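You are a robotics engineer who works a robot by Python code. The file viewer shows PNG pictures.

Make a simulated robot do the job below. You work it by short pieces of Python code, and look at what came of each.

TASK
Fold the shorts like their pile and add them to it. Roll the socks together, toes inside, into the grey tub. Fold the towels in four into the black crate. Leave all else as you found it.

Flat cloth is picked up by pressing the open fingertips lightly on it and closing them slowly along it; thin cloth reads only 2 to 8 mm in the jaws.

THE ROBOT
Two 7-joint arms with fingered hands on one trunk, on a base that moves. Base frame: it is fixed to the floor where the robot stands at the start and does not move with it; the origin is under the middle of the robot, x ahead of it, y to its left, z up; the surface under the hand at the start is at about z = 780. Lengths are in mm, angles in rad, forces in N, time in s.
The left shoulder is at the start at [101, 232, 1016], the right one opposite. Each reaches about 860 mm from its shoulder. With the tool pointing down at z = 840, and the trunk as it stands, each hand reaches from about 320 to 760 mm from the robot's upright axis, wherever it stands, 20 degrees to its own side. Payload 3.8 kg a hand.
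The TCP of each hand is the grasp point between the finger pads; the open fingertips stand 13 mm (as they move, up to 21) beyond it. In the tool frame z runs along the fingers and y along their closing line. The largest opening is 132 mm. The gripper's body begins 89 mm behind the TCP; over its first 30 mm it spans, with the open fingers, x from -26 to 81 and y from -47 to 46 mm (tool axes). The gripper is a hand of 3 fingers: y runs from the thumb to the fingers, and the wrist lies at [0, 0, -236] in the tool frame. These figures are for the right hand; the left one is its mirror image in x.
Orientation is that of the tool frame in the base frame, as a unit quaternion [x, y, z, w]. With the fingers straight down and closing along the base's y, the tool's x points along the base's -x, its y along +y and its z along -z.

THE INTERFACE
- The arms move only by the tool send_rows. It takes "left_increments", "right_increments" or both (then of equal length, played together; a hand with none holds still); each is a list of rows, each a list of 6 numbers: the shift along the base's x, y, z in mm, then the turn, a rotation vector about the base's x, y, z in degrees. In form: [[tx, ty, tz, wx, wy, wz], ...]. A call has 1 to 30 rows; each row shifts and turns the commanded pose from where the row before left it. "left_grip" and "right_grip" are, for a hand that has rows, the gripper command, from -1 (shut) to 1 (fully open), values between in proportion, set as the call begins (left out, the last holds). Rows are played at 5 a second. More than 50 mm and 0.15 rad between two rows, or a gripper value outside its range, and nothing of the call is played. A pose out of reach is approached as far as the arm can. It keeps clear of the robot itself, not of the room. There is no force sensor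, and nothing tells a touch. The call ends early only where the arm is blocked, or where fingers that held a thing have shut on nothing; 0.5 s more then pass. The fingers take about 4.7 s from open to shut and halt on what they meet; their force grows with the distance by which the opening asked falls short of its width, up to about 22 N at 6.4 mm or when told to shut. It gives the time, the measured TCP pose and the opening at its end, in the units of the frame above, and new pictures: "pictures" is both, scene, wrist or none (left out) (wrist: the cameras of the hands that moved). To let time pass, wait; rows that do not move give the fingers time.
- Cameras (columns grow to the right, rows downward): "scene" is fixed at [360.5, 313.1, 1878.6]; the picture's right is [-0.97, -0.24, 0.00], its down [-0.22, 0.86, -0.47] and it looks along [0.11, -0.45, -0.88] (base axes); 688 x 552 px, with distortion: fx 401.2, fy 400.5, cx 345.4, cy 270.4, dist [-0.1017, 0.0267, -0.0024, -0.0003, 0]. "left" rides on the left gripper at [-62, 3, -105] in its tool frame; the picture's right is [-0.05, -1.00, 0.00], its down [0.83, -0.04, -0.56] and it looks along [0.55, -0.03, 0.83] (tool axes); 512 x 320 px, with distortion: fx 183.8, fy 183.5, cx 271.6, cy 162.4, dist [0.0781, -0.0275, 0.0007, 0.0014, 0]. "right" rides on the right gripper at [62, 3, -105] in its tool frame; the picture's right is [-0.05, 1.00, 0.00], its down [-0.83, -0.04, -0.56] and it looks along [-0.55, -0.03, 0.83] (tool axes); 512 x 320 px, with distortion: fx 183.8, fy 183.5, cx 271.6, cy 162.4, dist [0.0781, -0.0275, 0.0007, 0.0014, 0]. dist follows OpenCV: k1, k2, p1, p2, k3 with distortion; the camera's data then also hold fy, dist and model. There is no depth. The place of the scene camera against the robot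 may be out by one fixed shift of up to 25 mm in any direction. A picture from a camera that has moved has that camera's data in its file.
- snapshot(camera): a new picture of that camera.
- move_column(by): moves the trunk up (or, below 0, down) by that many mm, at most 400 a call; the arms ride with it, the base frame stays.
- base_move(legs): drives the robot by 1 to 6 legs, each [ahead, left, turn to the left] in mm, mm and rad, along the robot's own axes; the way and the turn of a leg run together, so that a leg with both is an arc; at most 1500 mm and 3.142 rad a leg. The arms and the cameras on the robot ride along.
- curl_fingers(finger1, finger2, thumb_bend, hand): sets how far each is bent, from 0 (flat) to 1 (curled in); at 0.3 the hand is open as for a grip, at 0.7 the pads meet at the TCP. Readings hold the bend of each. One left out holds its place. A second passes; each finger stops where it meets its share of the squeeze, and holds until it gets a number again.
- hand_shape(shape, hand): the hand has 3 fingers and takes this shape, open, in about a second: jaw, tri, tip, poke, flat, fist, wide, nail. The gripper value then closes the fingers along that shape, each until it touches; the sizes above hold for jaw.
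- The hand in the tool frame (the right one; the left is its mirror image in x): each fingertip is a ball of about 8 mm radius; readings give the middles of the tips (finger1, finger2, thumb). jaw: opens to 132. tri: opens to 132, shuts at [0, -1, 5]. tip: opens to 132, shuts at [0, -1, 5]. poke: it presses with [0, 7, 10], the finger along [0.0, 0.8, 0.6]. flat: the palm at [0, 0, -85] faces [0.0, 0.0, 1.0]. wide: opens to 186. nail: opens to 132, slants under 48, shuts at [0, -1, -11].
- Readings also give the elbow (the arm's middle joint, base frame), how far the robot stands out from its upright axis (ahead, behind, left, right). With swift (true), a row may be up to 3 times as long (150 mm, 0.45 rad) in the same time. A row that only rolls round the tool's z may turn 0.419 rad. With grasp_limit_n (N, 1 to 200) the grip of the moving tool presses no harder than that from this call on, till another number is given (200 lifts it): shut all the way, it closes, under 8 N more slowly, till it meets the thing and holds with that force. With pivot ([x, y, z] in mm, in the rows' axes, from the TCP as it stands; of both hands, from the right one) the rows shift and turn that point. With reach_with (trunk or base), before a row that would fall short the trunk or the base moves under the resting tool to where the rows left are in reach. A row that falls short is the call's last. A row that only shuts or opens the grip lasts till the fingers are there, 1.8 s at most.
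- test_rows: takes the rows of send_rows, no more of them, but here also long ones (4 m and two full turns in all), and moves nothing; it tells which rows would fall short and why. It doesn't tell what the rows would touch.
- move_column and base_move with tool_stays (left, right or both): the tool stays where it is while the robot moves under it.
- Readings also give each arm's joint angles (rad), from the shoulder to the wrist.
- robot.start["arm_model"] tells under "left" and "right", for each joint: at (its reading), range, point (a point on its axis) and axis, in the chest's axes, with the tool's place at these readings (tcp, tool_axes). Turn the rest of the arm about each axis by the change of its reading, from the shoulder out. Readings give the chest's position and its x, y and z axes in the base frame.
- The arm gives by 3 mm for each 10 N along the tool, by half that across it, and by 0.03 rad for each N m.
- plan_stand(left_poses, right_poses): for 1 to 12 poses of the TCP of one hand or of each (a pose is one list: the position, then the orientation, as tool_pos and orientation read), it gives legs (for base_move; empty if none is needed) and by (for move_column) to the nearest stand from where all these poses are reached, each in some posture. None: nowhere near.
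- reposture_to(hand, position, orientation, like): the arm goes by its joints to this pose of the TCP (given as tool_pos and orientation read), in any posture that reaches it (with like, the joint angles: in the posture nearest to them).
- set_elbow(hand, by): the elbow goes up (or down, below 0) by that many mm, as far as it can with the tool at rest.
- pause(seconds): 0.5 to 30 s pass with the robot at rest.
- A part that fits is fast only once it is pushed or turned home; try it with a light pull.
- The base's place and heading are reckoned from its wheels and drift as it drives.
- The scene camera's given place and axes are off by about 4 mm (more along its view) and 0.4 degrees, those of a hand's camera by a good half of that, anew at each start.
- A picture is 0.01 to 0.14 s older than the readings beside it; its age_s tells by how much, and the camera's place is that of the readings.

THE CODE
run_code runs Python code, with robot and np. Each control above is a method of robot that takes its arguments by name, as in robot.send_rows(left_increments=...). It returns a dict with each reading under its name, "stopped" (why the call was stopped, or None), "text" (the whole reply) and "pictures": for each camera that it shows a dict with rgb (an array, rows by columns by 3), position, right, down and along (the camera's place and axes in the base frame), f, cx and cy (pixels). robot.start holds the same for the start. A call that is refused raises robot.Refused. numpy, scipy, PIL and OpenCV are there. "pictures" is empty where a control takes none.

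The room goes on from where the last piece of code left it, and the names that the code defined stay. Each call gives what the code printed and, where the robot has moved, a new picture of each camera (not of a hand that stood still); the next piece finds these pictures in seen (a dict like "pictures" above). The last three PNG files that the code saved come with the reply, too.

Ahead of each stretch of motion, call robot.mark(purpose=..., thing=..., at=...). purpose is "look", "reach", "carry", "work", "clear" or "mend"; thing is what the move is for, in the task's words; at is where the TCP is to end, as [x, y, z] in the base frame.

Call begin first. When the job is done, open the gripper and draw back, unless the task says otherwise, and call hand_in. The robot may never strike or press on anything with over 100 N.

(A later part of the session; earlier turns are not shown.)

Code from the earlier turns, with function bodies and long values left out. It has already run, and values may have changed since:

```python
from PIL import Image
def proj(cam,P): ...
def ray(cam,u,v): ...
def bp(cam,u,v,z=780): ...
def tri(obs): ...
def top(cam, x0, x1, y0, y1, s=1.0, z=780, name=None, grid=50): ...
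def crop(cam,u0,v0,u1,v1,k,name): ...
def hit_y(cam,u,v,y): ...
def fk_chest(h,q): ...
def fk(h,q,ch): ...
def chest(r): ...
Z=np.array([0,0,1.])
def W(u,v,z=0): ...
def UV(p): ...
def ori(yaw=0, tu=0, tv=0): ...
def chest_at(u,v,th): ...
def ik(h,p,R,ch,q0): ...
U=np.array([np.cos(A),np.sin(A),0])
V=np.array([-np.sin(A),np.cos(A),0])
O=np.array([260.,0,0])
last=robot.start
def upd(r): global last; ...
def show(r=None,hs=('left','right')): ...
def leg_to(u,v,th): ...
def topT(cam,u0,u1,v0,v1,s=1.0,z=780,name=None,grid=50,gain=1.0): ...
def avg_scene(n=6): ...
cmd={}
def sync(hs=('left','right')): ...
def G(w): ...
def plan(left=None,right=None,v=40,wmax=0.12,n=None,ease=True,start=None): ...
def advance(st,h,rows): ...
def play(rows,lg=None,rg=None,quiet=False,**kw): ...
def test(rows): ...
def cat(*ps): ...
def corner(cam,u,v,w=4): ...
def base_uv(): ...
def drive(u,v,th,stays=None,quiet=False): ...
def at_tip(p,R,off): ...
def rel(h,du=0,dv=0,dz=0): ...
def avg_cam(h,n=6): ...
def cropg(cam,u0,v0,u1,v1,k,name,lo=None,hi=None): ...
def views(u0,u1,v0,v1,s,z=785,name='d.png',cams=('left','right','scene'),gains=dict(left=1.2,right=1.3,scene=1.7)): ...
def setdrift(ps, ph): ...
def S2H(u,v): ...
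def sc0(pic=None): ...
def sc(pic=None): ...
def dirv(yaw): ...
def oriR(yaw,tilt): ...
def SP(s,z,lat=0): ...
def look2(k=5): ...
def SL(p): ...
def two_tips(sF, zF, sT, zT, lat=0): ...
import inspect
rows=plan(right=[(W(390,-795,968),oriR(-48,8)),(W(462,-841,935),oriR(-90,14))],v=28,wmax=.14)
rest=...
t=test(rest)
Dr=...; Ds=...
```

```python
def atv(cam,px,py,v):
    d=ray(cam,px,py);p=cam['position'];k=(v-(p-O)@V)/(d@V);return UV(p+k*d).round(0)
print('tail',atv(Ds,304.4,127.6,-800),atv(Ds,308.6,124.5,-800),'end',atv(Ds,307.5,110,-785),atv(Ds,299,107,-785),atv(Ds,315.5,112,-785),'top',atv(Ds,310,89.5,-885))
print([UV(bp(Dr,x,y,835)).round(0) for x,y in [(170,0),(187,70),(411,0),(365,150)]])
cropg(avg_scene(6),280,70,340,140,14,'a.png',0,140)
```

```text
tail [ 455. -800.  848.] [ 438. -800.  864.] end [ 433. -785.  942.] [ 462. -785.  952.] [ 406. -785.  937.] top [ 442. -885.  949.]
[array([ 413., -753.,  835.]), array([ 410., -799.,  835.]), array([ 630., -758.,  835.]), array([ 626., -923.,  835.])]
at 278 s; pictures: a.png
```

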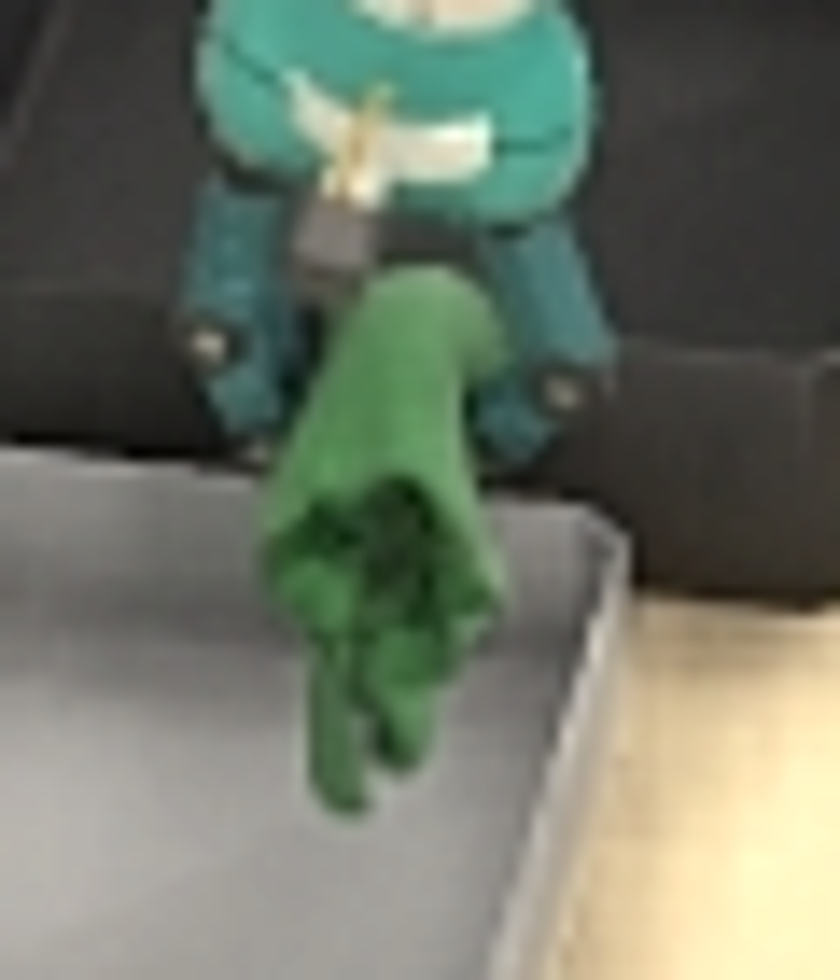

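```python
rows=plan(right=[(W(470,-841,884),oriR(-90,18)),(W(510,-841,858),oriR(-90,29)),(W(552,-841,836),oriR(-90,42)),(W(545,-841,827),oriR(-90,53))],v=15,wmax=.09)
t=test(rows);print(t if 'every row is in reach' not in str(t) else 'ok')
if 'every row is in reach' in str(t):
    robot.mark(purpose='carry',thing='socks',at=W(545,-841,827).tolist())
    r=play(rows)
    Dr=robot.snapshot(camera='right')['pictures']['right'];Ds=avg_scene(4)
    cropg(Dr,0,0,512,320,2,'b.png',0,200)
    cropg(Ds,250,80,350,165,11,'c.png',0,150)
```

```text
ok
t=281.0 N=14 right uvz=[ 544.9 -840.1  827.3] err=[-0.1  0.9  0.3] [-0.   0.1 -0.1] w=13.4 q=[ 2.25  1.46 -2.01  1.53  0.96 -0.43  1.16] tips=[[11.6, -0.9, 5.1], [-11.8, 0.7, 5.1], [-0.5, -28.7, 3.1]]
at 281 s; pictures: scene, right, b.png, c.png
```

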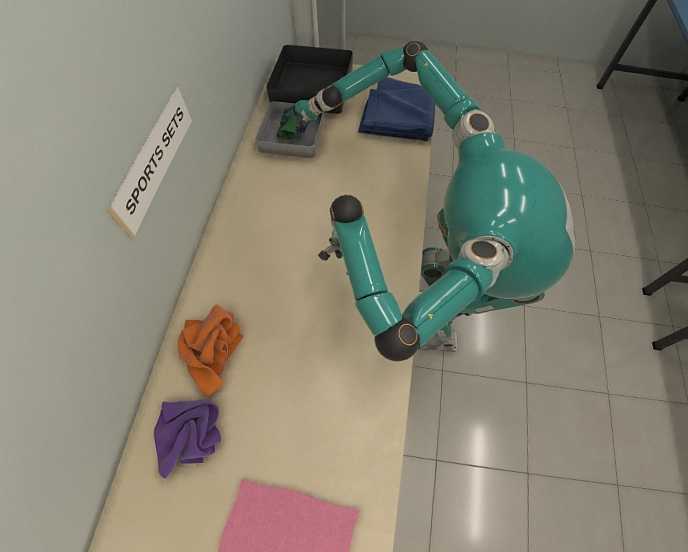

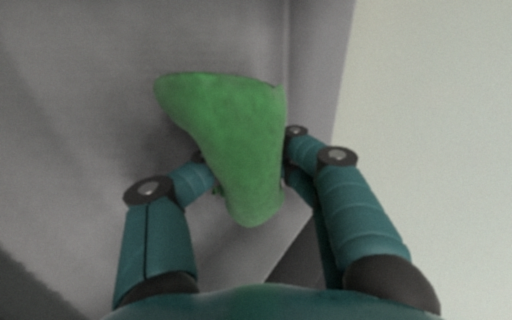

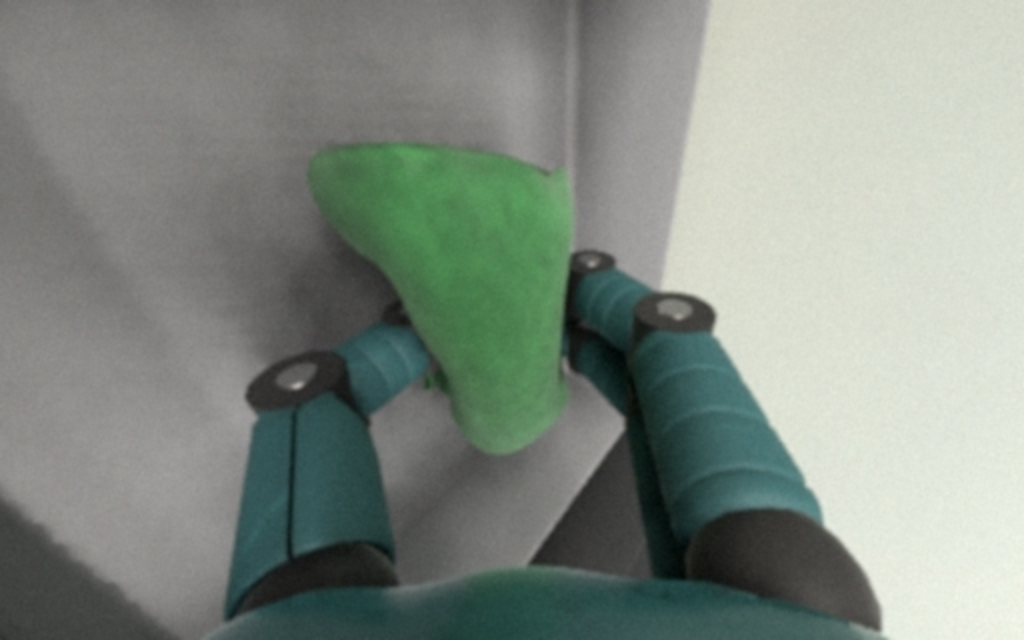

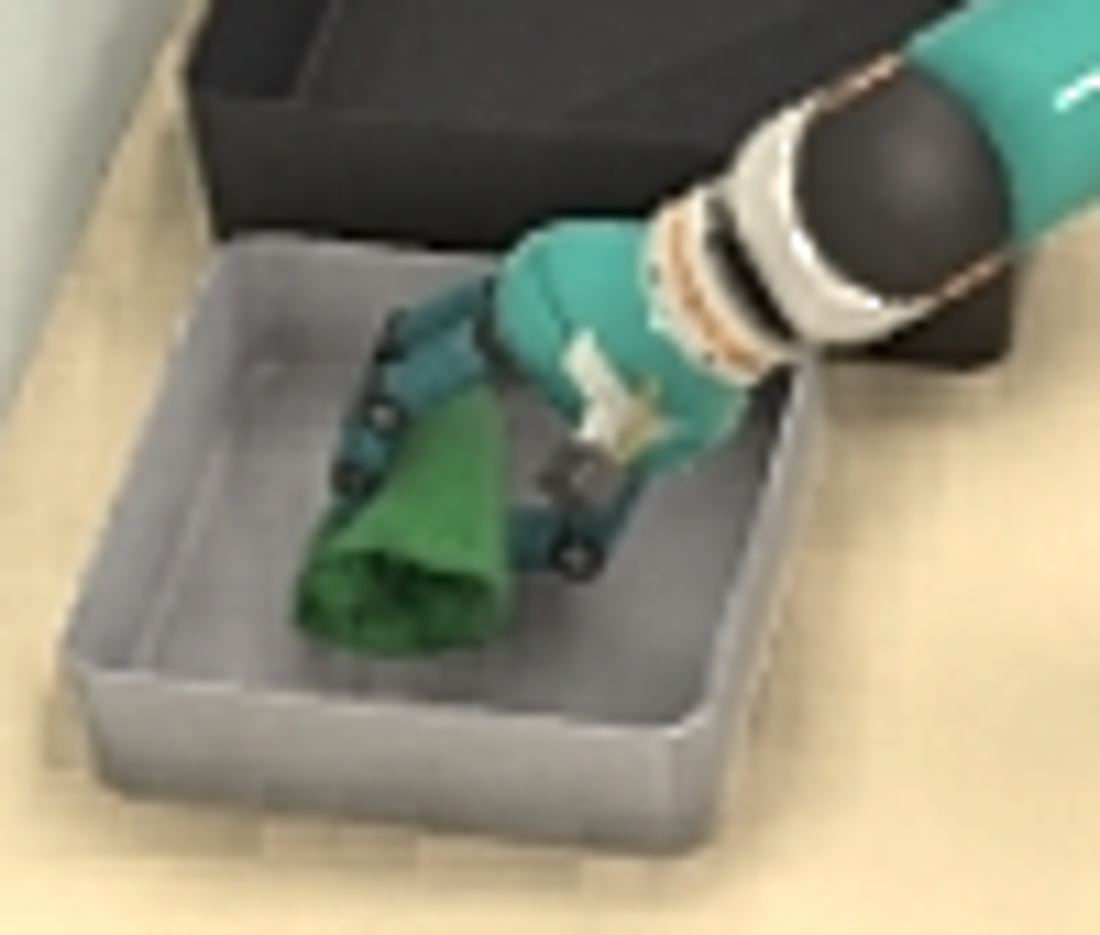

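```python
robot.mark(purpose='clear',thing='socks',at=W(480,-835,905).tolist())
r=play(plan(right=[(W(537,-841,828),oriR(-90,42)),(W(526,-841,832),oriR(-90,30))],n=4,ease=False),rg=56)
r=play(plan(right=[(W(515,-840,865),oriR(-90,22)),(W(490,-830,905),oriR(-85,15))],v=20,wmax=.1))
Dr=robot.snapshot(camera='right')['pictures']['right'];Ds=avg_scene(4)
cropg(Dr,0,0,512,320,2,'b.png',0,200)
cropg(Ds,250,80,350,165,11,'c.png',0,150)
topT(Dr,400,650,-960,-710,3.5,z=800,name='a.png',gain=1.4)
```

```text
t=282.9 N=4 right uvz=[ 525.9 -839.9  832.1] err=[-0.1  1.1  0.1] [-0.1  0.1  0.1] w=56.3 q=[ 2.35  1.33 -2.01  1.25  1.81 -0.81  0.39] tips=[[11.5, 35.8, 4.7], [-11.9, 36.5, 4.9], [0.6, -37.7, 3.7]]
t=284.9 N=6 right uvz=[ 489.9 -828.9  905.3] err=[-0.1  1.1  0.3] [-0.1 -0.   0. ] w=56.3 q=[ 2.44  1.26 -1.91  1.03  1.98 -1.3   0.14] tips=[[11.5, 35.8, 4.7], [-11.9, 36.5, 4.9], [0.6, -37.7, 3.7]]
at 285 s; pictures: scene, right, b.png, c.png, a.png
```

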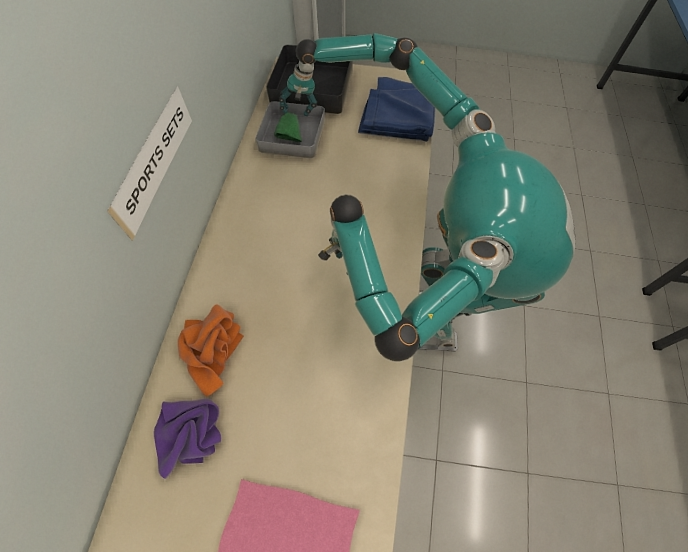

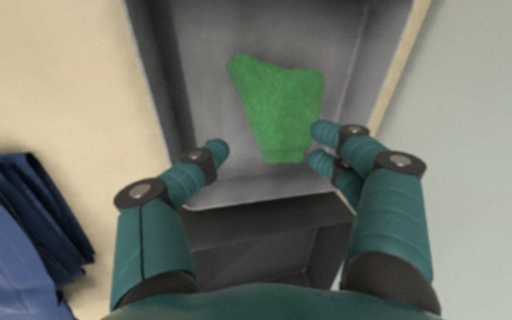

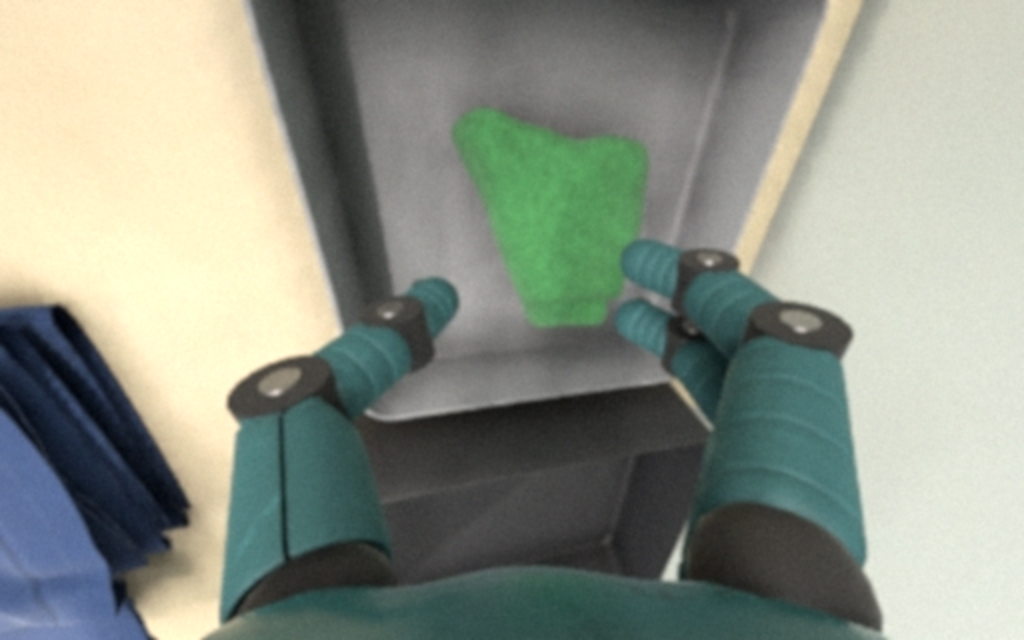

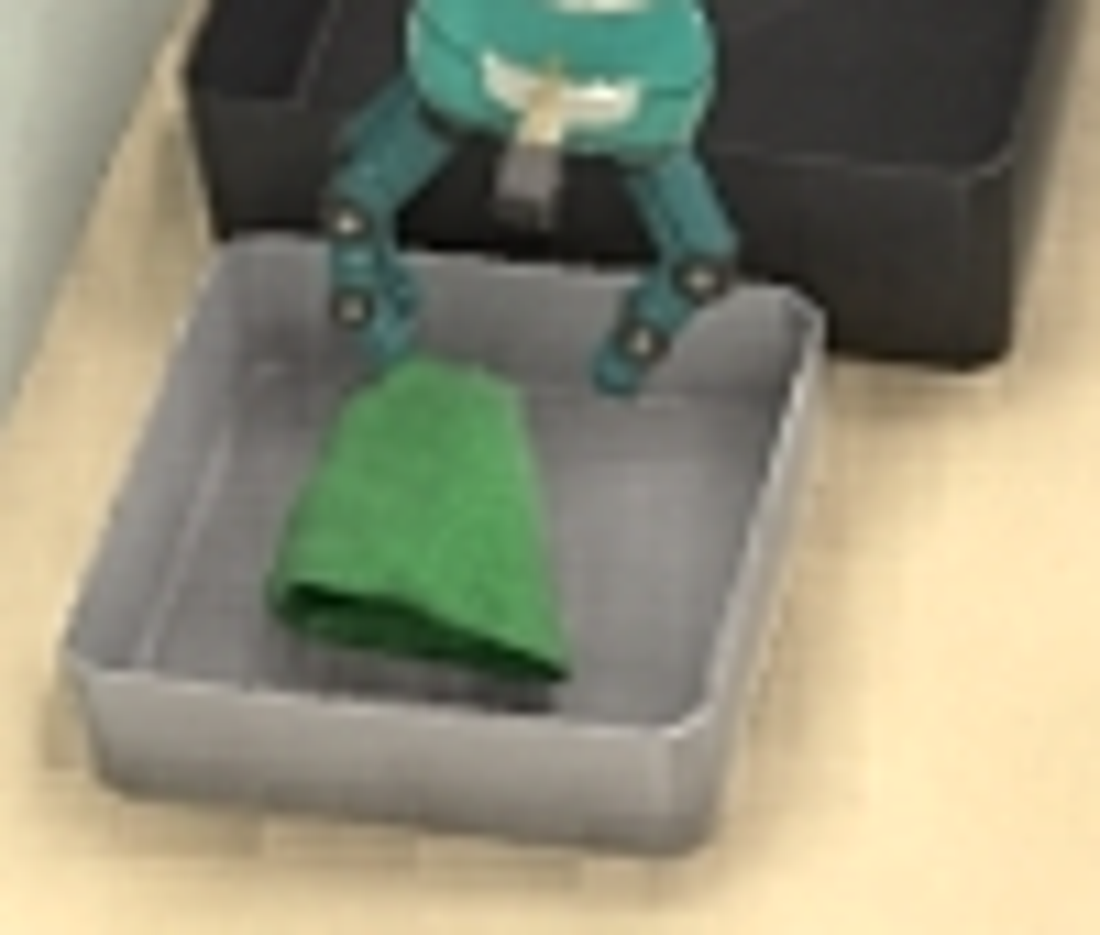

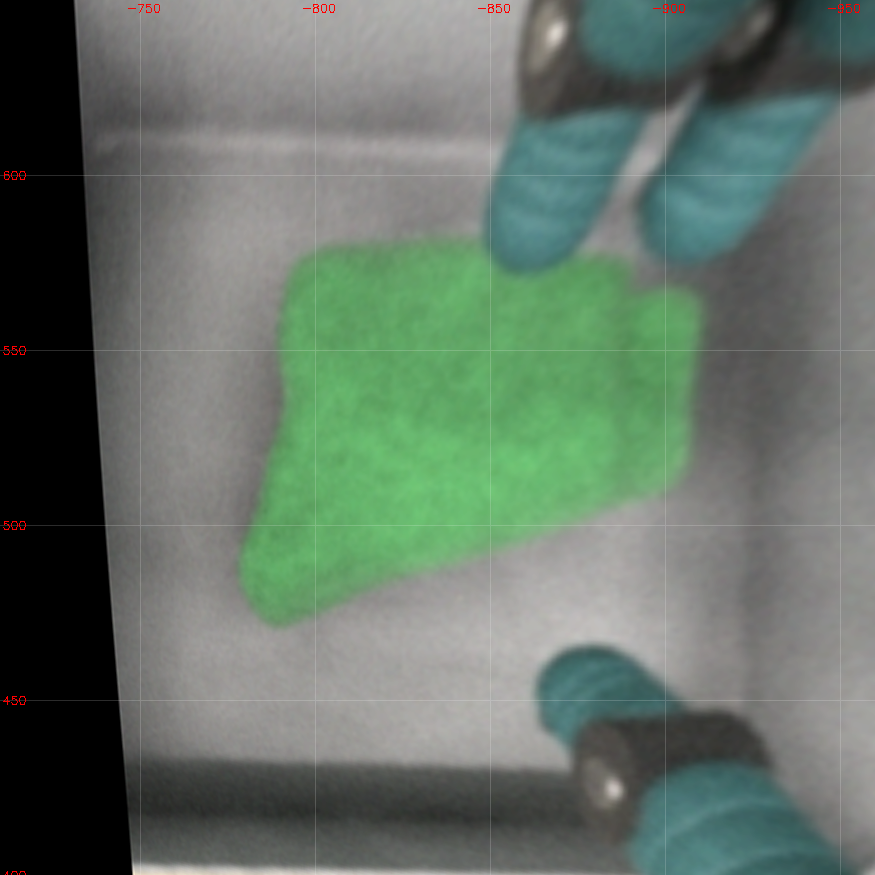

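```python
Ds=avg_scene(12)
topT(Ds,430,730,-130,220,3.2,z=790,name='a.png',gain=1.5)
topT(Ds,430,730,130,450,3.2,z=790,name='b.png',gain=2.0)
topT(Ds,0,730,-200,700,1.1,z=782,name='c.png',gain=1.5)
```

```text
at 285 s; pictures: a.png, b.png, c.png
```

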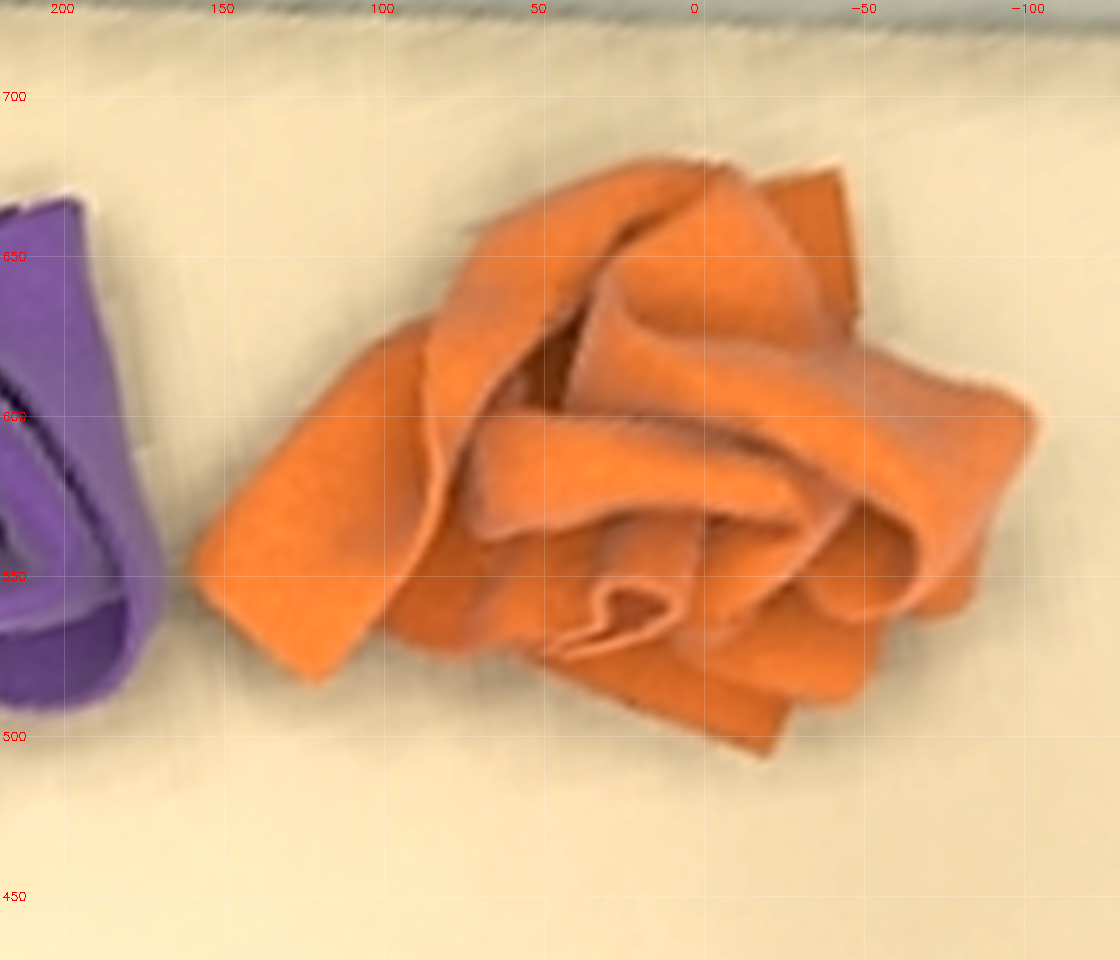

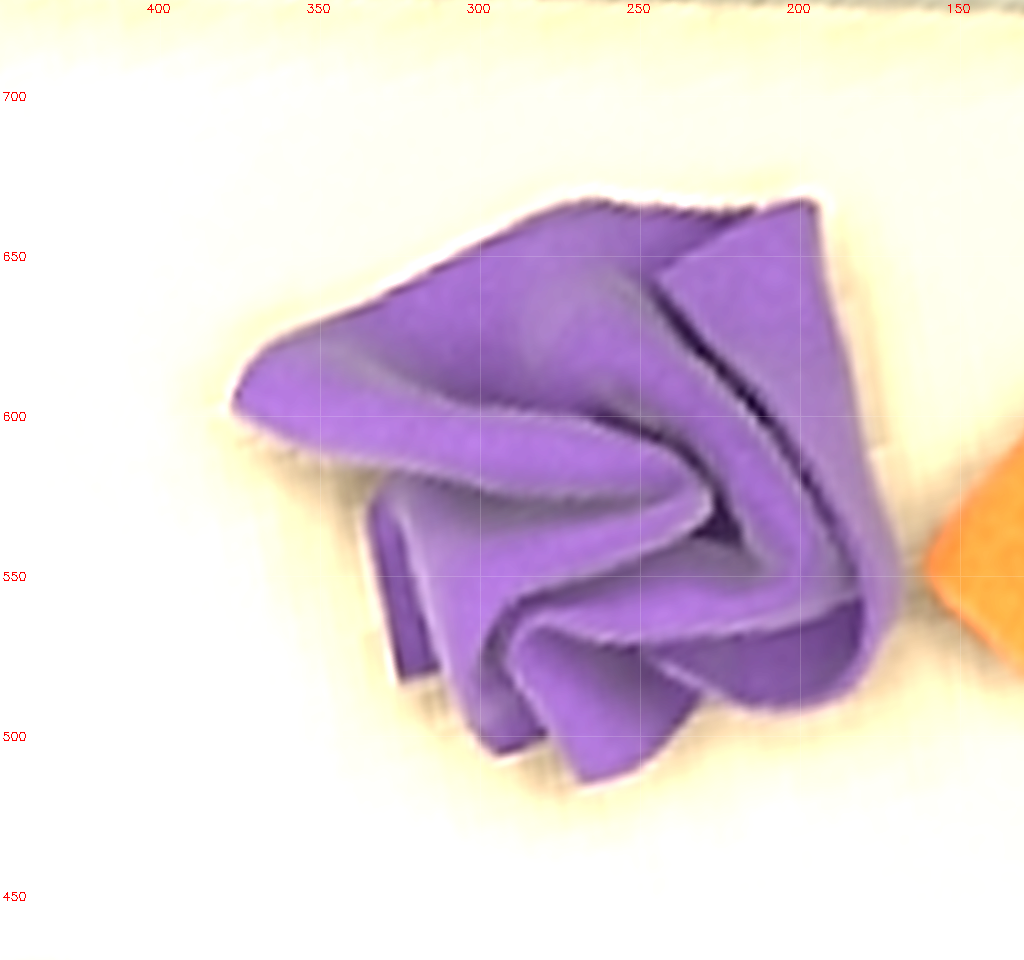

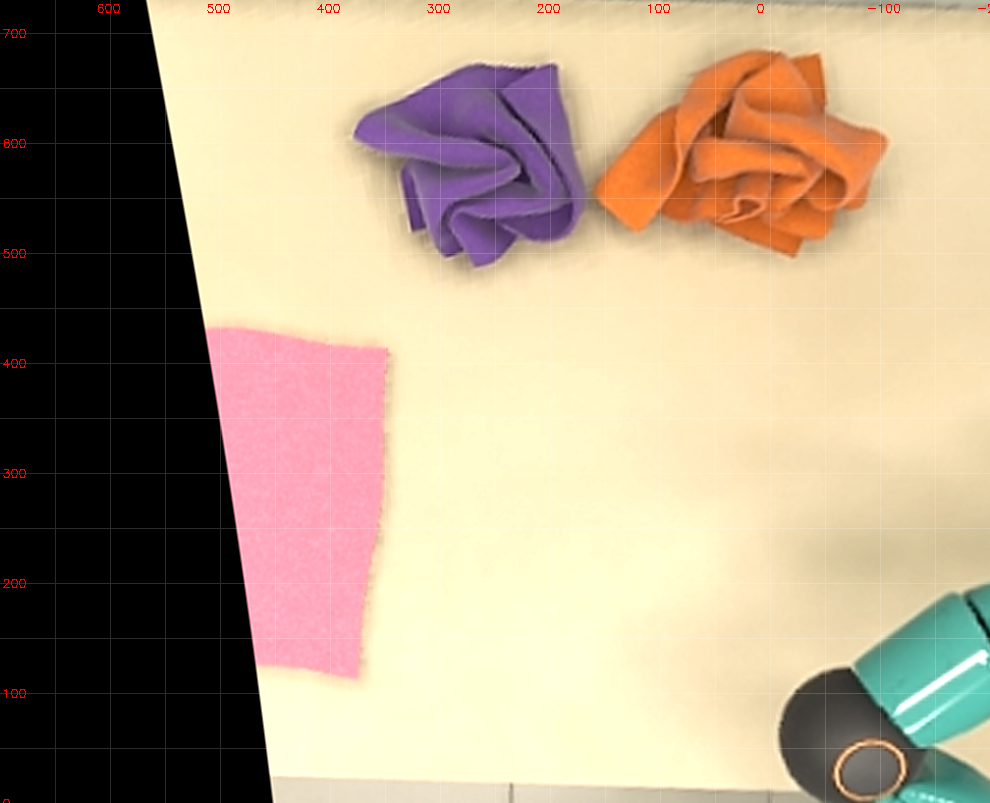

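```python
print({k:v for k,v in last.items() if 'allow' in k})
for h in ('left','right'):
    print(h,[np.round(j['range'],2) for j in robot.start['arm_model'][h]['joints']] if 'joints' in robot.start['arm_model'][h] else robot.start['arm_model'][h])
def yawof(R):
    y=R.apply([0,1,0]);return np.degrees(np.arctan2(-(y@U),y@V))
print([yawof(cmd[h][1]) for h in ('left','right')])
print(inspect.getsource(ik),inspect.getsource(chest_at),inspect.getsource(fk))
```

```text
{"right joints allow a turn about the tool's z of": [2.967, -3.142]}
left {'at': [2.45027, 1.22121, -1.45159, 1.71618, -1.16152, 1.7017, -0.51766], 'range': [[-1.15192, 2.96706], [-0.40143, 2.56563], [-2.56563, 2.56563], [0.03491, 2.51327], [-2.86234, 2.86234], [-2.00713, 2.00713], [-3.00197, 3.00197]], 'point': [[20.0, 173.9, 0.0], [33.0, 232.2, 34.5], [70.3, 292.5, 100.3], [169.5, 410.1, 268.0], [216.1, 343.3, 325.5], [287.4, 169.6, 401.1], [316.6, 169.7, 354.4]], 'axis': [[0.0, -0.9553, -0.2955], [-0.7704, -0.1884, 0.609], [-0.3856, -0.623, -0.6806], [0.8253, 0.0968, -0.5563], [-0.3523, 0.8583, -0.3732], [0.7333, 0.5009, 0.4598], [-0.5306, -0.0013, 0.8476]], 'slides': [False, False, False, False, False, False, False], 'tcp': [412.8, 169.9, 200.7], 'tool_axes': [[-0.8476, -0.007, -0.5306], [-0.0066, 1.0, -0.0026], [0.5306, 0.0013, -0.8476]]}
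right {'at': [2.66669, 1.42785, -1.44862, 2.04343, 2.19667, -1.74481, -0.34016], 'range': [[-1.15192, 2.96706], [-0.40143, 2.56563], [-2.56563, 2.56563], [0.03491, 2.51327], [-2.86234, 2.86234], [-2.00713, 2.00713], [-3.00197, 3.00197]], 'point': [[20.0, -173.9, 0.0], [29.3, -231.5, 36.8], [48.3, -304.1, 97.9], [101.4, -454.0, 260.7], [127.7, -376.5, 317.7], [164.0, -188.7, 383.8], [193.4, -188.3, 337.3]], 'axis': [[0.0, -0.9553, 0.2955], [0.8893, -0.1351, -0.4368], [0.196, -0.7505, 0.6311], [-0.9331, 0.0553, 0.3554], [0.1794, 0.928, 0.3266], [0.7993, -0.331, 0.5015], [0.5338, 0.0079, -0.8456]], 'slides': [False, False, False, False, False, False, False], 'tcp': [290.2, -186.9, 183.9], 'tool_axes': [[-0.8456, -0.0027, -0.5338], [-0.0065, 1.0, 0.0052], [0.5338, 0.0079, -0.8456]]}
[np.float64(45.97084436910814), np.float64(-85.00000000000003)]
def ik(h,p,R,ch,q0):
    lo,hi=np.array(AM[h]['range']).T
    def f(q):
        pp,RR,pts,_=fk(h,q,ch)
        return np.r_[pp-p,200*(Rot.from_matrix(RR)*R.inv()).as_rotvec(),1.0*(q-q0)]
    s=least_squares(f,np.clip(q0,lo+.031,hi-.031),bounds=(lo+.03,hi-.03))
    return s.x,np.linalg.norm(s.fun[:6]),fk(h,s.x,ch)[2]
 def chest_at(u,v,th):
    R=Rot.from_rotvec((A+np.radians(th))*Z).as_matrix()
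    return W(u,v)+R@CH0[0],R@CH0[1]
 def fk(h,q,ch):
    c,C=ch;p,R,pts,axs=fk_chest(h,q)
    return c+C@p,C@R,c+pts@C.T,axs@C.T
at 285 s; pictures: none, as the robot has not moved
```

```python
robot.mark(purpose='clear',thing='socks',at=W(250,-690,940).tolist())
rows=plan(right=[(W(380,-770,935),oriR(-75,8)),(W(250,-690,940),oriR(-65,0))],left=[(W(250,-235,925),ori(10)),(W(270,-245,930),ori(-20))],v=36,wmax=.14)
t=test(rows);print(t if 'every row is in reach' not in str(t) else 'ok')
r=play(rows,lg=44,rg=50)
robot.mark(purpose='reach',thing='towels',at=W(530,122,900).tolist())
r=drive(-198,-15,-15)
views(400,730,-150,400,1.2,z=790,name='c.png',cams=('left','scene'))
None
```

```text
ok
t=287.5 N=11 left uvz=[ 269.5 -244.3  929.4] err=[-0.5  0.7 -0.6] [-0.1  0.1  0.1] w=43.1 q=[ 2.1   1.3  -1.03  1.87 -1.28  1.84 -0.81] tips=[[-11.7, 30.1, 5.0], [11.8, 29.9, 4.2], [0.1, -30.4, 3.7]]
t=287.5 N=11 right uvz=[ 249.8 -688.8  940. ] err=[-0.2  1.2  0. ] [-0.1 -0.1  0. ] w=50.6 q=[ 2.62  1.51 -1.69  1.98  2.03 -1.61  0.56] tips=[[11.3, 33.0, 4.6], [-12.1, 33.2, 4.8], [-0.7, -33.6, 3.4]]
t 291.7 stopped None base [-204.    -8.9  -15.4] chest z 1004.9
   left [319.2  58.6 929.6] 43.1 [ 2.09  1.3  -1.03  1.87 -1.28  1.84 -0.81]
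   right [ 176.2 -363.   940.3] 50.6 [ 2.62  1.51 -1.69  1.98  2.03 -1.61  0.56]
at 292 s; pictures: scene, right, left, c.png
```

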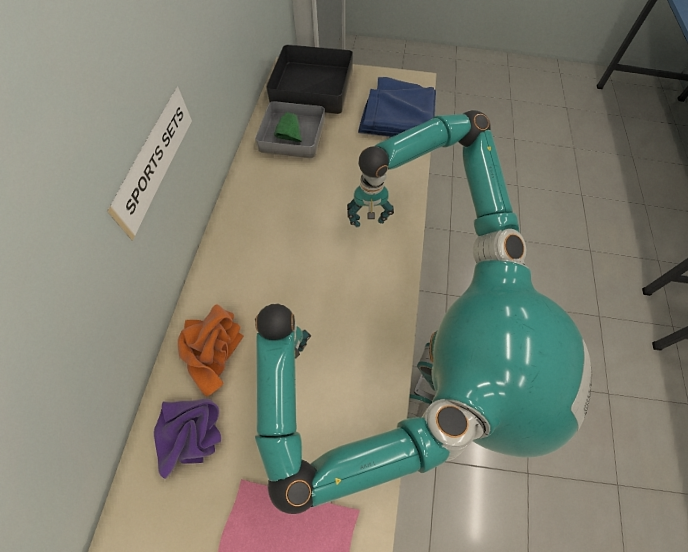

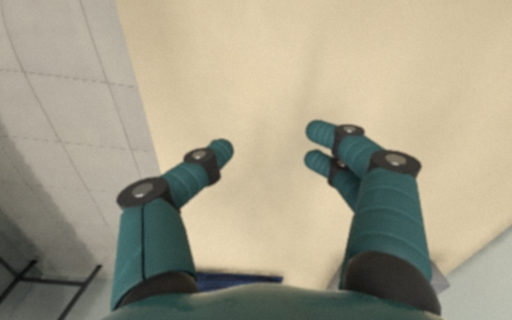

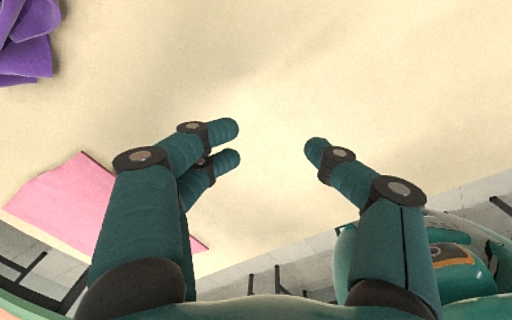

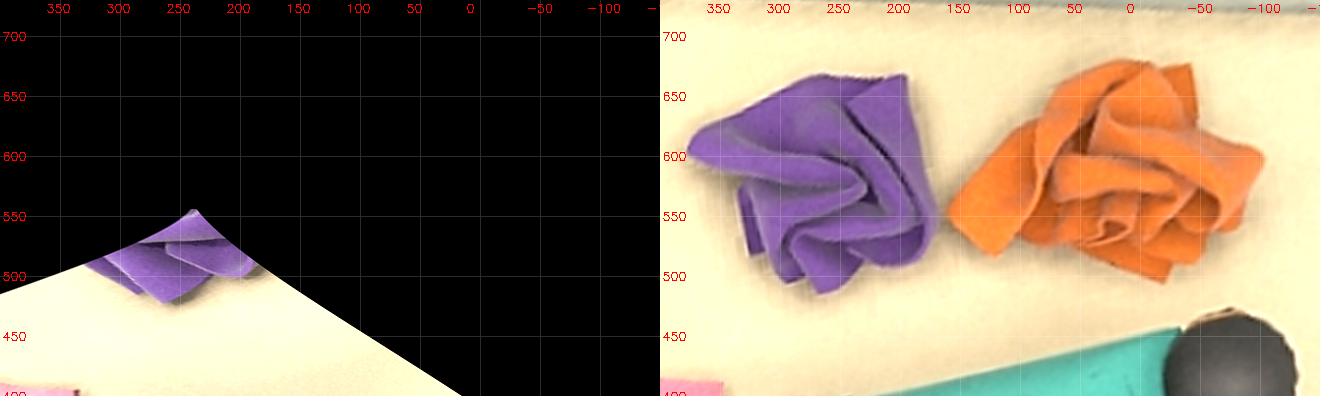

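```python
rows=plan(left=[(W(490,75,915),ori(-85,6))],v=34,wmax=.14)
t=test(rows);print(t if 'every row is in reach' not in str(t) else 'ok')
r=play(rows)
L1=avg_cam('left',4)
cropg(L1,0,0,512,320,2,'a.png',0,240)
topT(L1,430,730,-60,420,2.4,z=790,name='c.png',gain=1.1);None
```

```text
ok
t=293.7 N=8 left uvz=[490.1  74.8 915.1] err=[ 0.1 -0.2  0.1] [ 0.  0. -0.] w=43.1 q=[ 2.12  1.12 -1.14  1.24 -1.58  1.78 -2.18] tips=[[-11.7, 30.1, 5.0], [11.8, 29.9, 4.2], [0.1, -30.4, 3.7]]
at 294 s; pictures: scene, left, a.png, c.png
```

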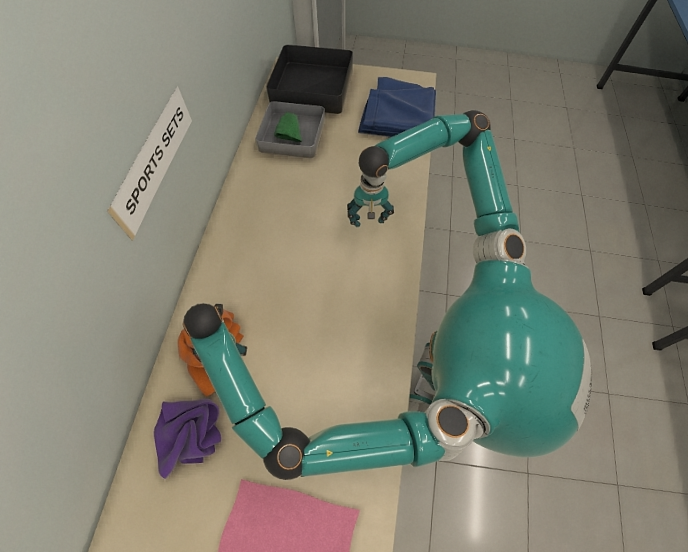

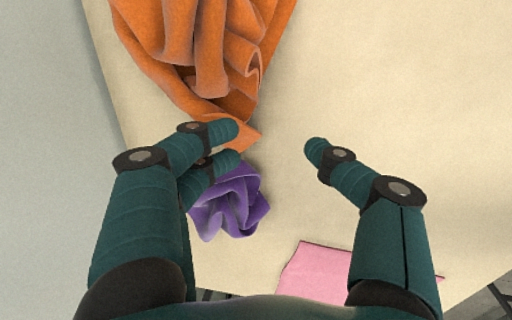

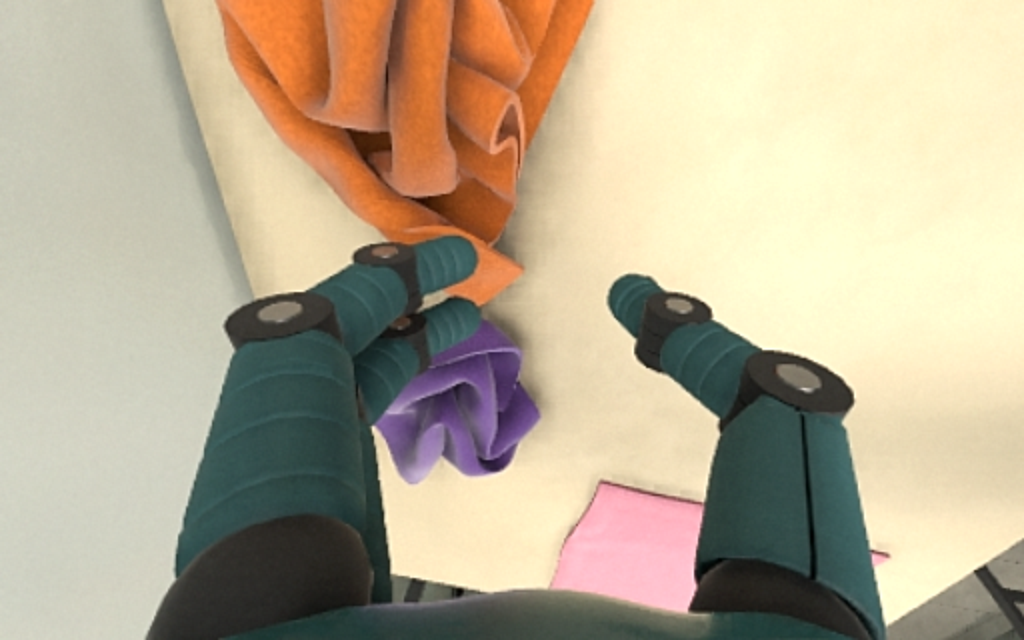

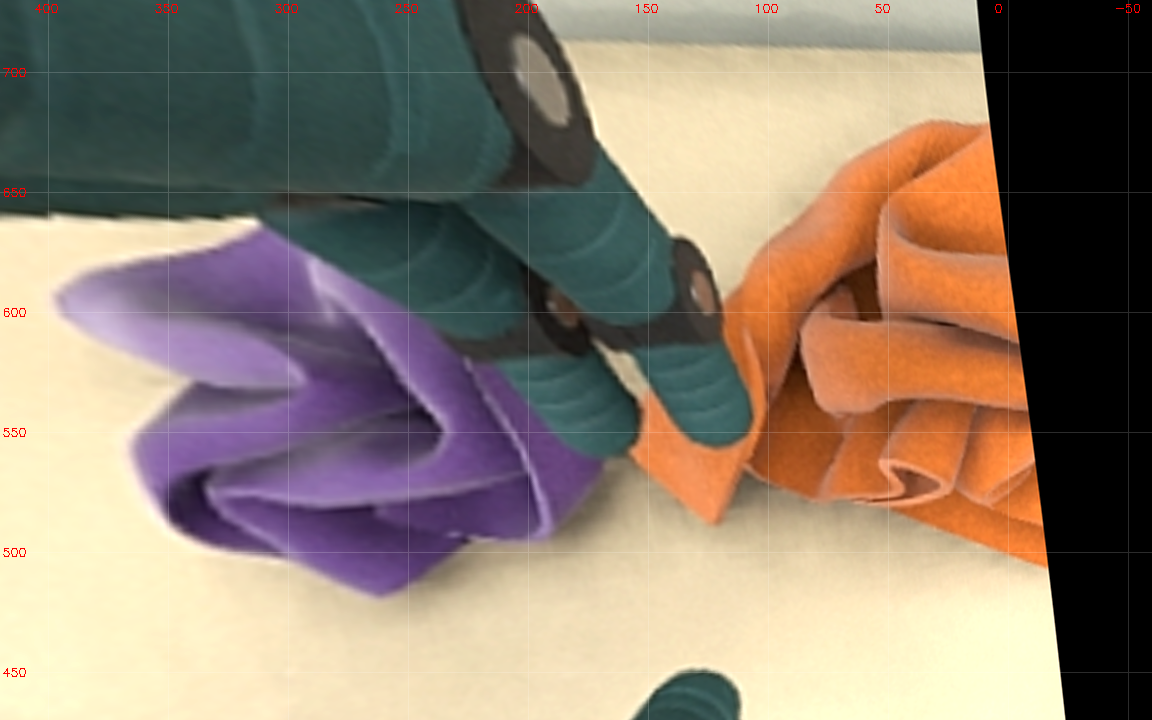

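```python
def pinch_pose(T,F,z,tilt=0):
    # T, F: table (u,v) of thumb and of fingers' middle
    T=np.array(T,float);F=np.array(F,float);d=F-T;L=np.linalg.norm(d)
    yaw=np.degrees(np.arctan2(-d[0],d[1]));m=(T+F)/2
    return W(m[0],m[1],z),yaw,L-17
p,yw,op=pinch_pose((507,121),(557,130),790.5);print(UV(p),yw,op)
rows=plan(left=[(p+55*Z-6*U-6*V,ori(yw)),(p+14*Z,ori(yw)),(p,ori(yw))],v=24,wmax=.12)
t=test(rows);print(t if 'every row is in reach' not in str(t) else 'ok')
if 'every row is in reach' in str(t):
    robot.mark(purpose='reach',thing='towels',at=p.tolist())
    r=play(rows,lg=op)
    L1=avg_cam('left',2)
    cropg(L1,130,40,400,240,4,'a.png',0,240)
```

```text
[532.  125.5 790.5] -79.79602627826831 33.80354318352215
ok
t=295.8 N=8 left uvz=[532.6 124.7 793.4] err=[ 0.6 -0.8  2.9] [ 0.4 -0.3 -0.1] w=33.4 q=[ 1.94  1.04 -1.18  0.95 -1.6   1.63 -2.36] tips=[[-12.1, 23.3, 5.0], [12.1, 23.9, 6.0], [0.2, -26.3, 4.5]]
at 296 s; pictures: scene, left, a.png
```

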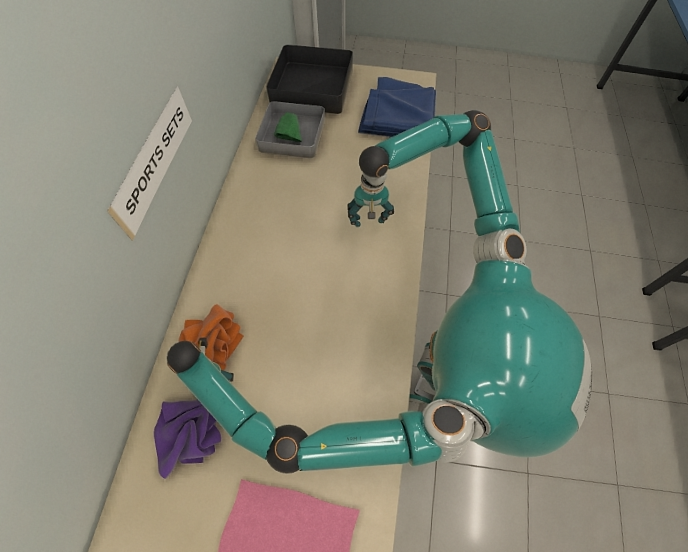

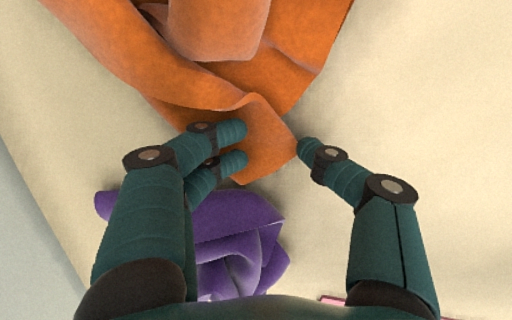

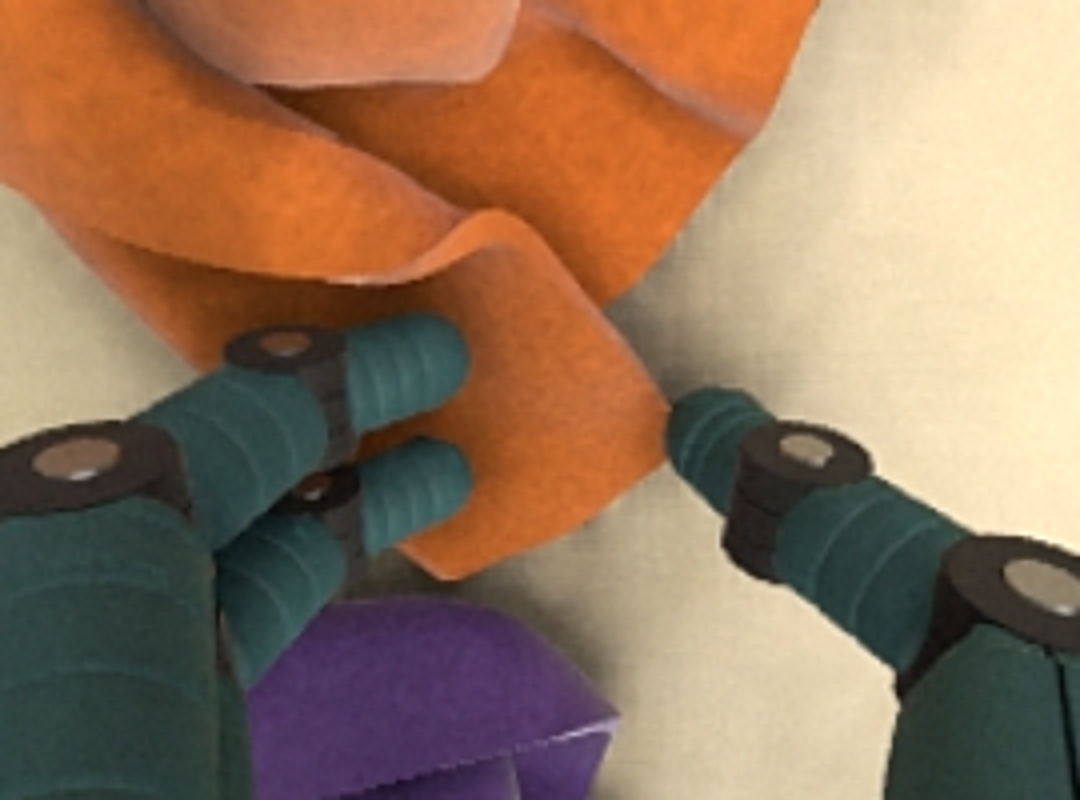

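```python
r=play({'left':np.zeros((7,6))},lg=0,grasp_limit_n=200)
robot.mark(purpose='work',thing='towels',at=W(500,120,870).tolist())
r=play(plan(left=[(W(526,124,820),ori(yw,3)),(W(500,120,875),ori(yw,12))],v=22,wmax=.1))
L1=avg_cam('left',2)
cropg(L1,100,0,420,240,3,'a.png',0,240)
topT(avg_scene(4),380,730,-150,400,1.8,z=790,name='c.png',gain=1.6);None
```

```text
t=299.3 N=7 left uvz=[532.9 124.6 793.7] err=[ 0.9 -0.9  3.2] [ 0.3 -0.2 -0.1] w=0.0 q=[ 1.94  1.04 -1.18  0.95 -1.6   1.63 -2.36] tips=[[-12.3, 9.6, 4.6], [11.4, 8.2, 5.4], [0.0, -6.0, 5.1]]
t=300.9 N=6 left uvz=[499.4 119.1 875. ] err=[-0.6 -0.9  0. ] [ 0.3 -0.2 -0.2] w=0.0 q=[ 2.01  1.27 -1.16  1.43 -1.63  1.61 -2.08] tips=[[-12.3, 9.6, 4.6], [11.4, 8.2, 5.4], [-0.3, -5.7, 4.6]]
at 301 s; pictures: scene, left, a.png, c.png
```

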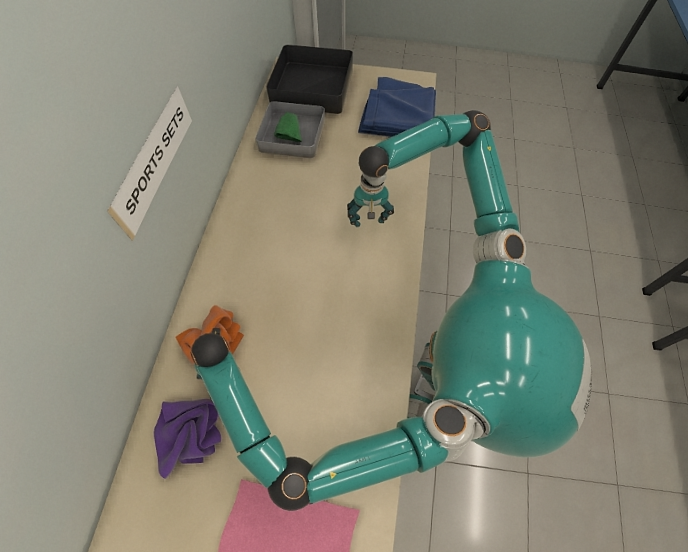

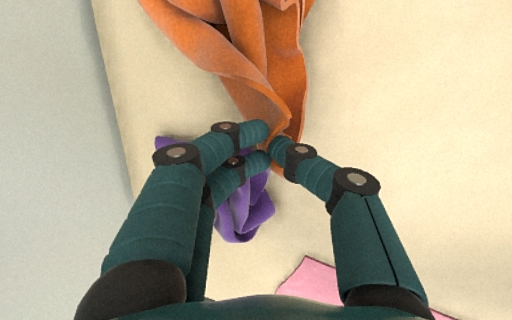

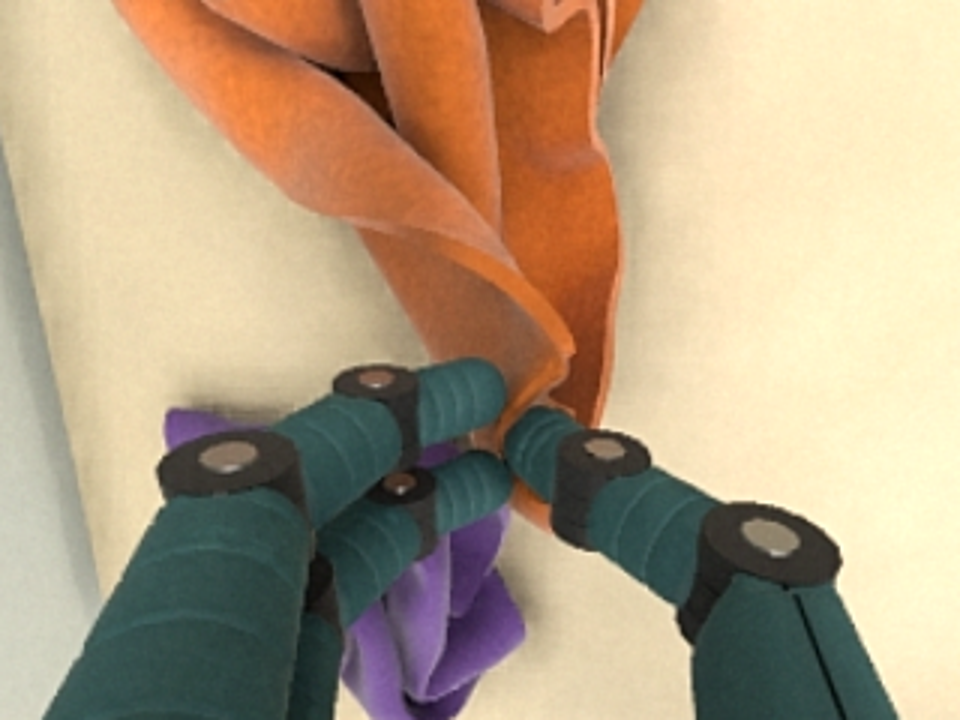

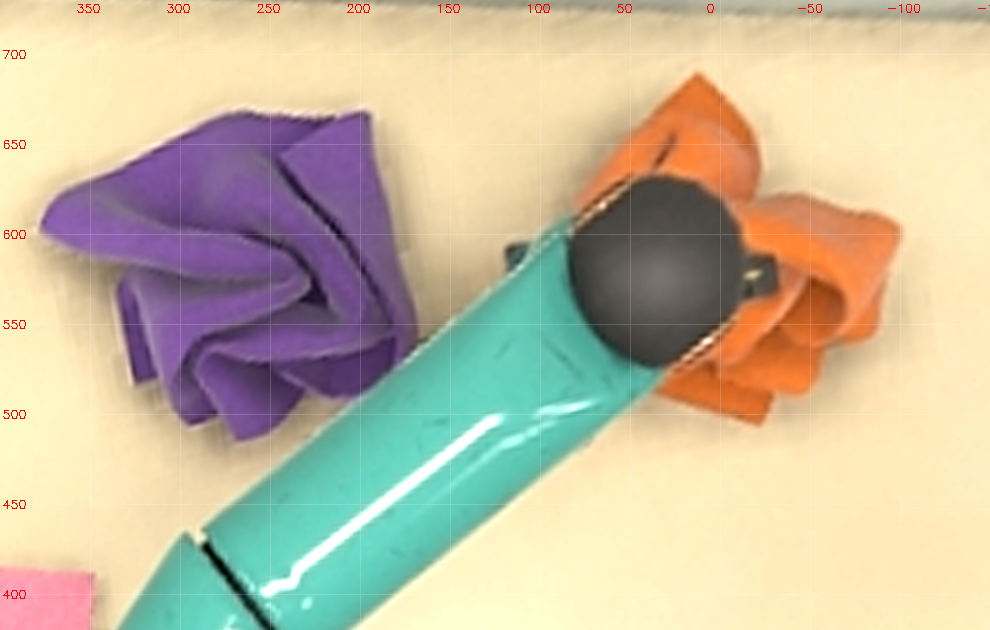

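```python
rows=plan(left=[(W(470,85,1020),ori(-82,28)),(W(400,50,1290),ori(-85,58))],v=38,wmax=.12)
t=test(rows);print(t if 'every row is in reach' not in str(t) else 'ok')
if 'every row is in reach' in str(t):
    robot.mark(purpose='work',thing='towels',at=W(400,50,1290).tolist())
    r=play(rows)
    L1=avg_cam('left',2);Ds=avg_scene(3)
    cropg(L1,0,0,512,320,2,'a.png',0,240)
    cropg(Ds,60,230,360,480,3,'c.png',0,200)
```

```text
ok
t=304.0 N=13 left uvz=[ 399.7   49.1 1290.5] err=[-0.3 -0.9  0.5] [0.3 0.  0.2] w=0.0 q=[ 2.79  1.15 -1.11  1.55 -1.95  1.94 -2.03] tips=[[-11.5, 10.6, 5.6], [12.2, 7.5, 5.0], [0.1, -4.8, 4.0]]
at 304 s; pictures: scene, left, a.png, c.png
```

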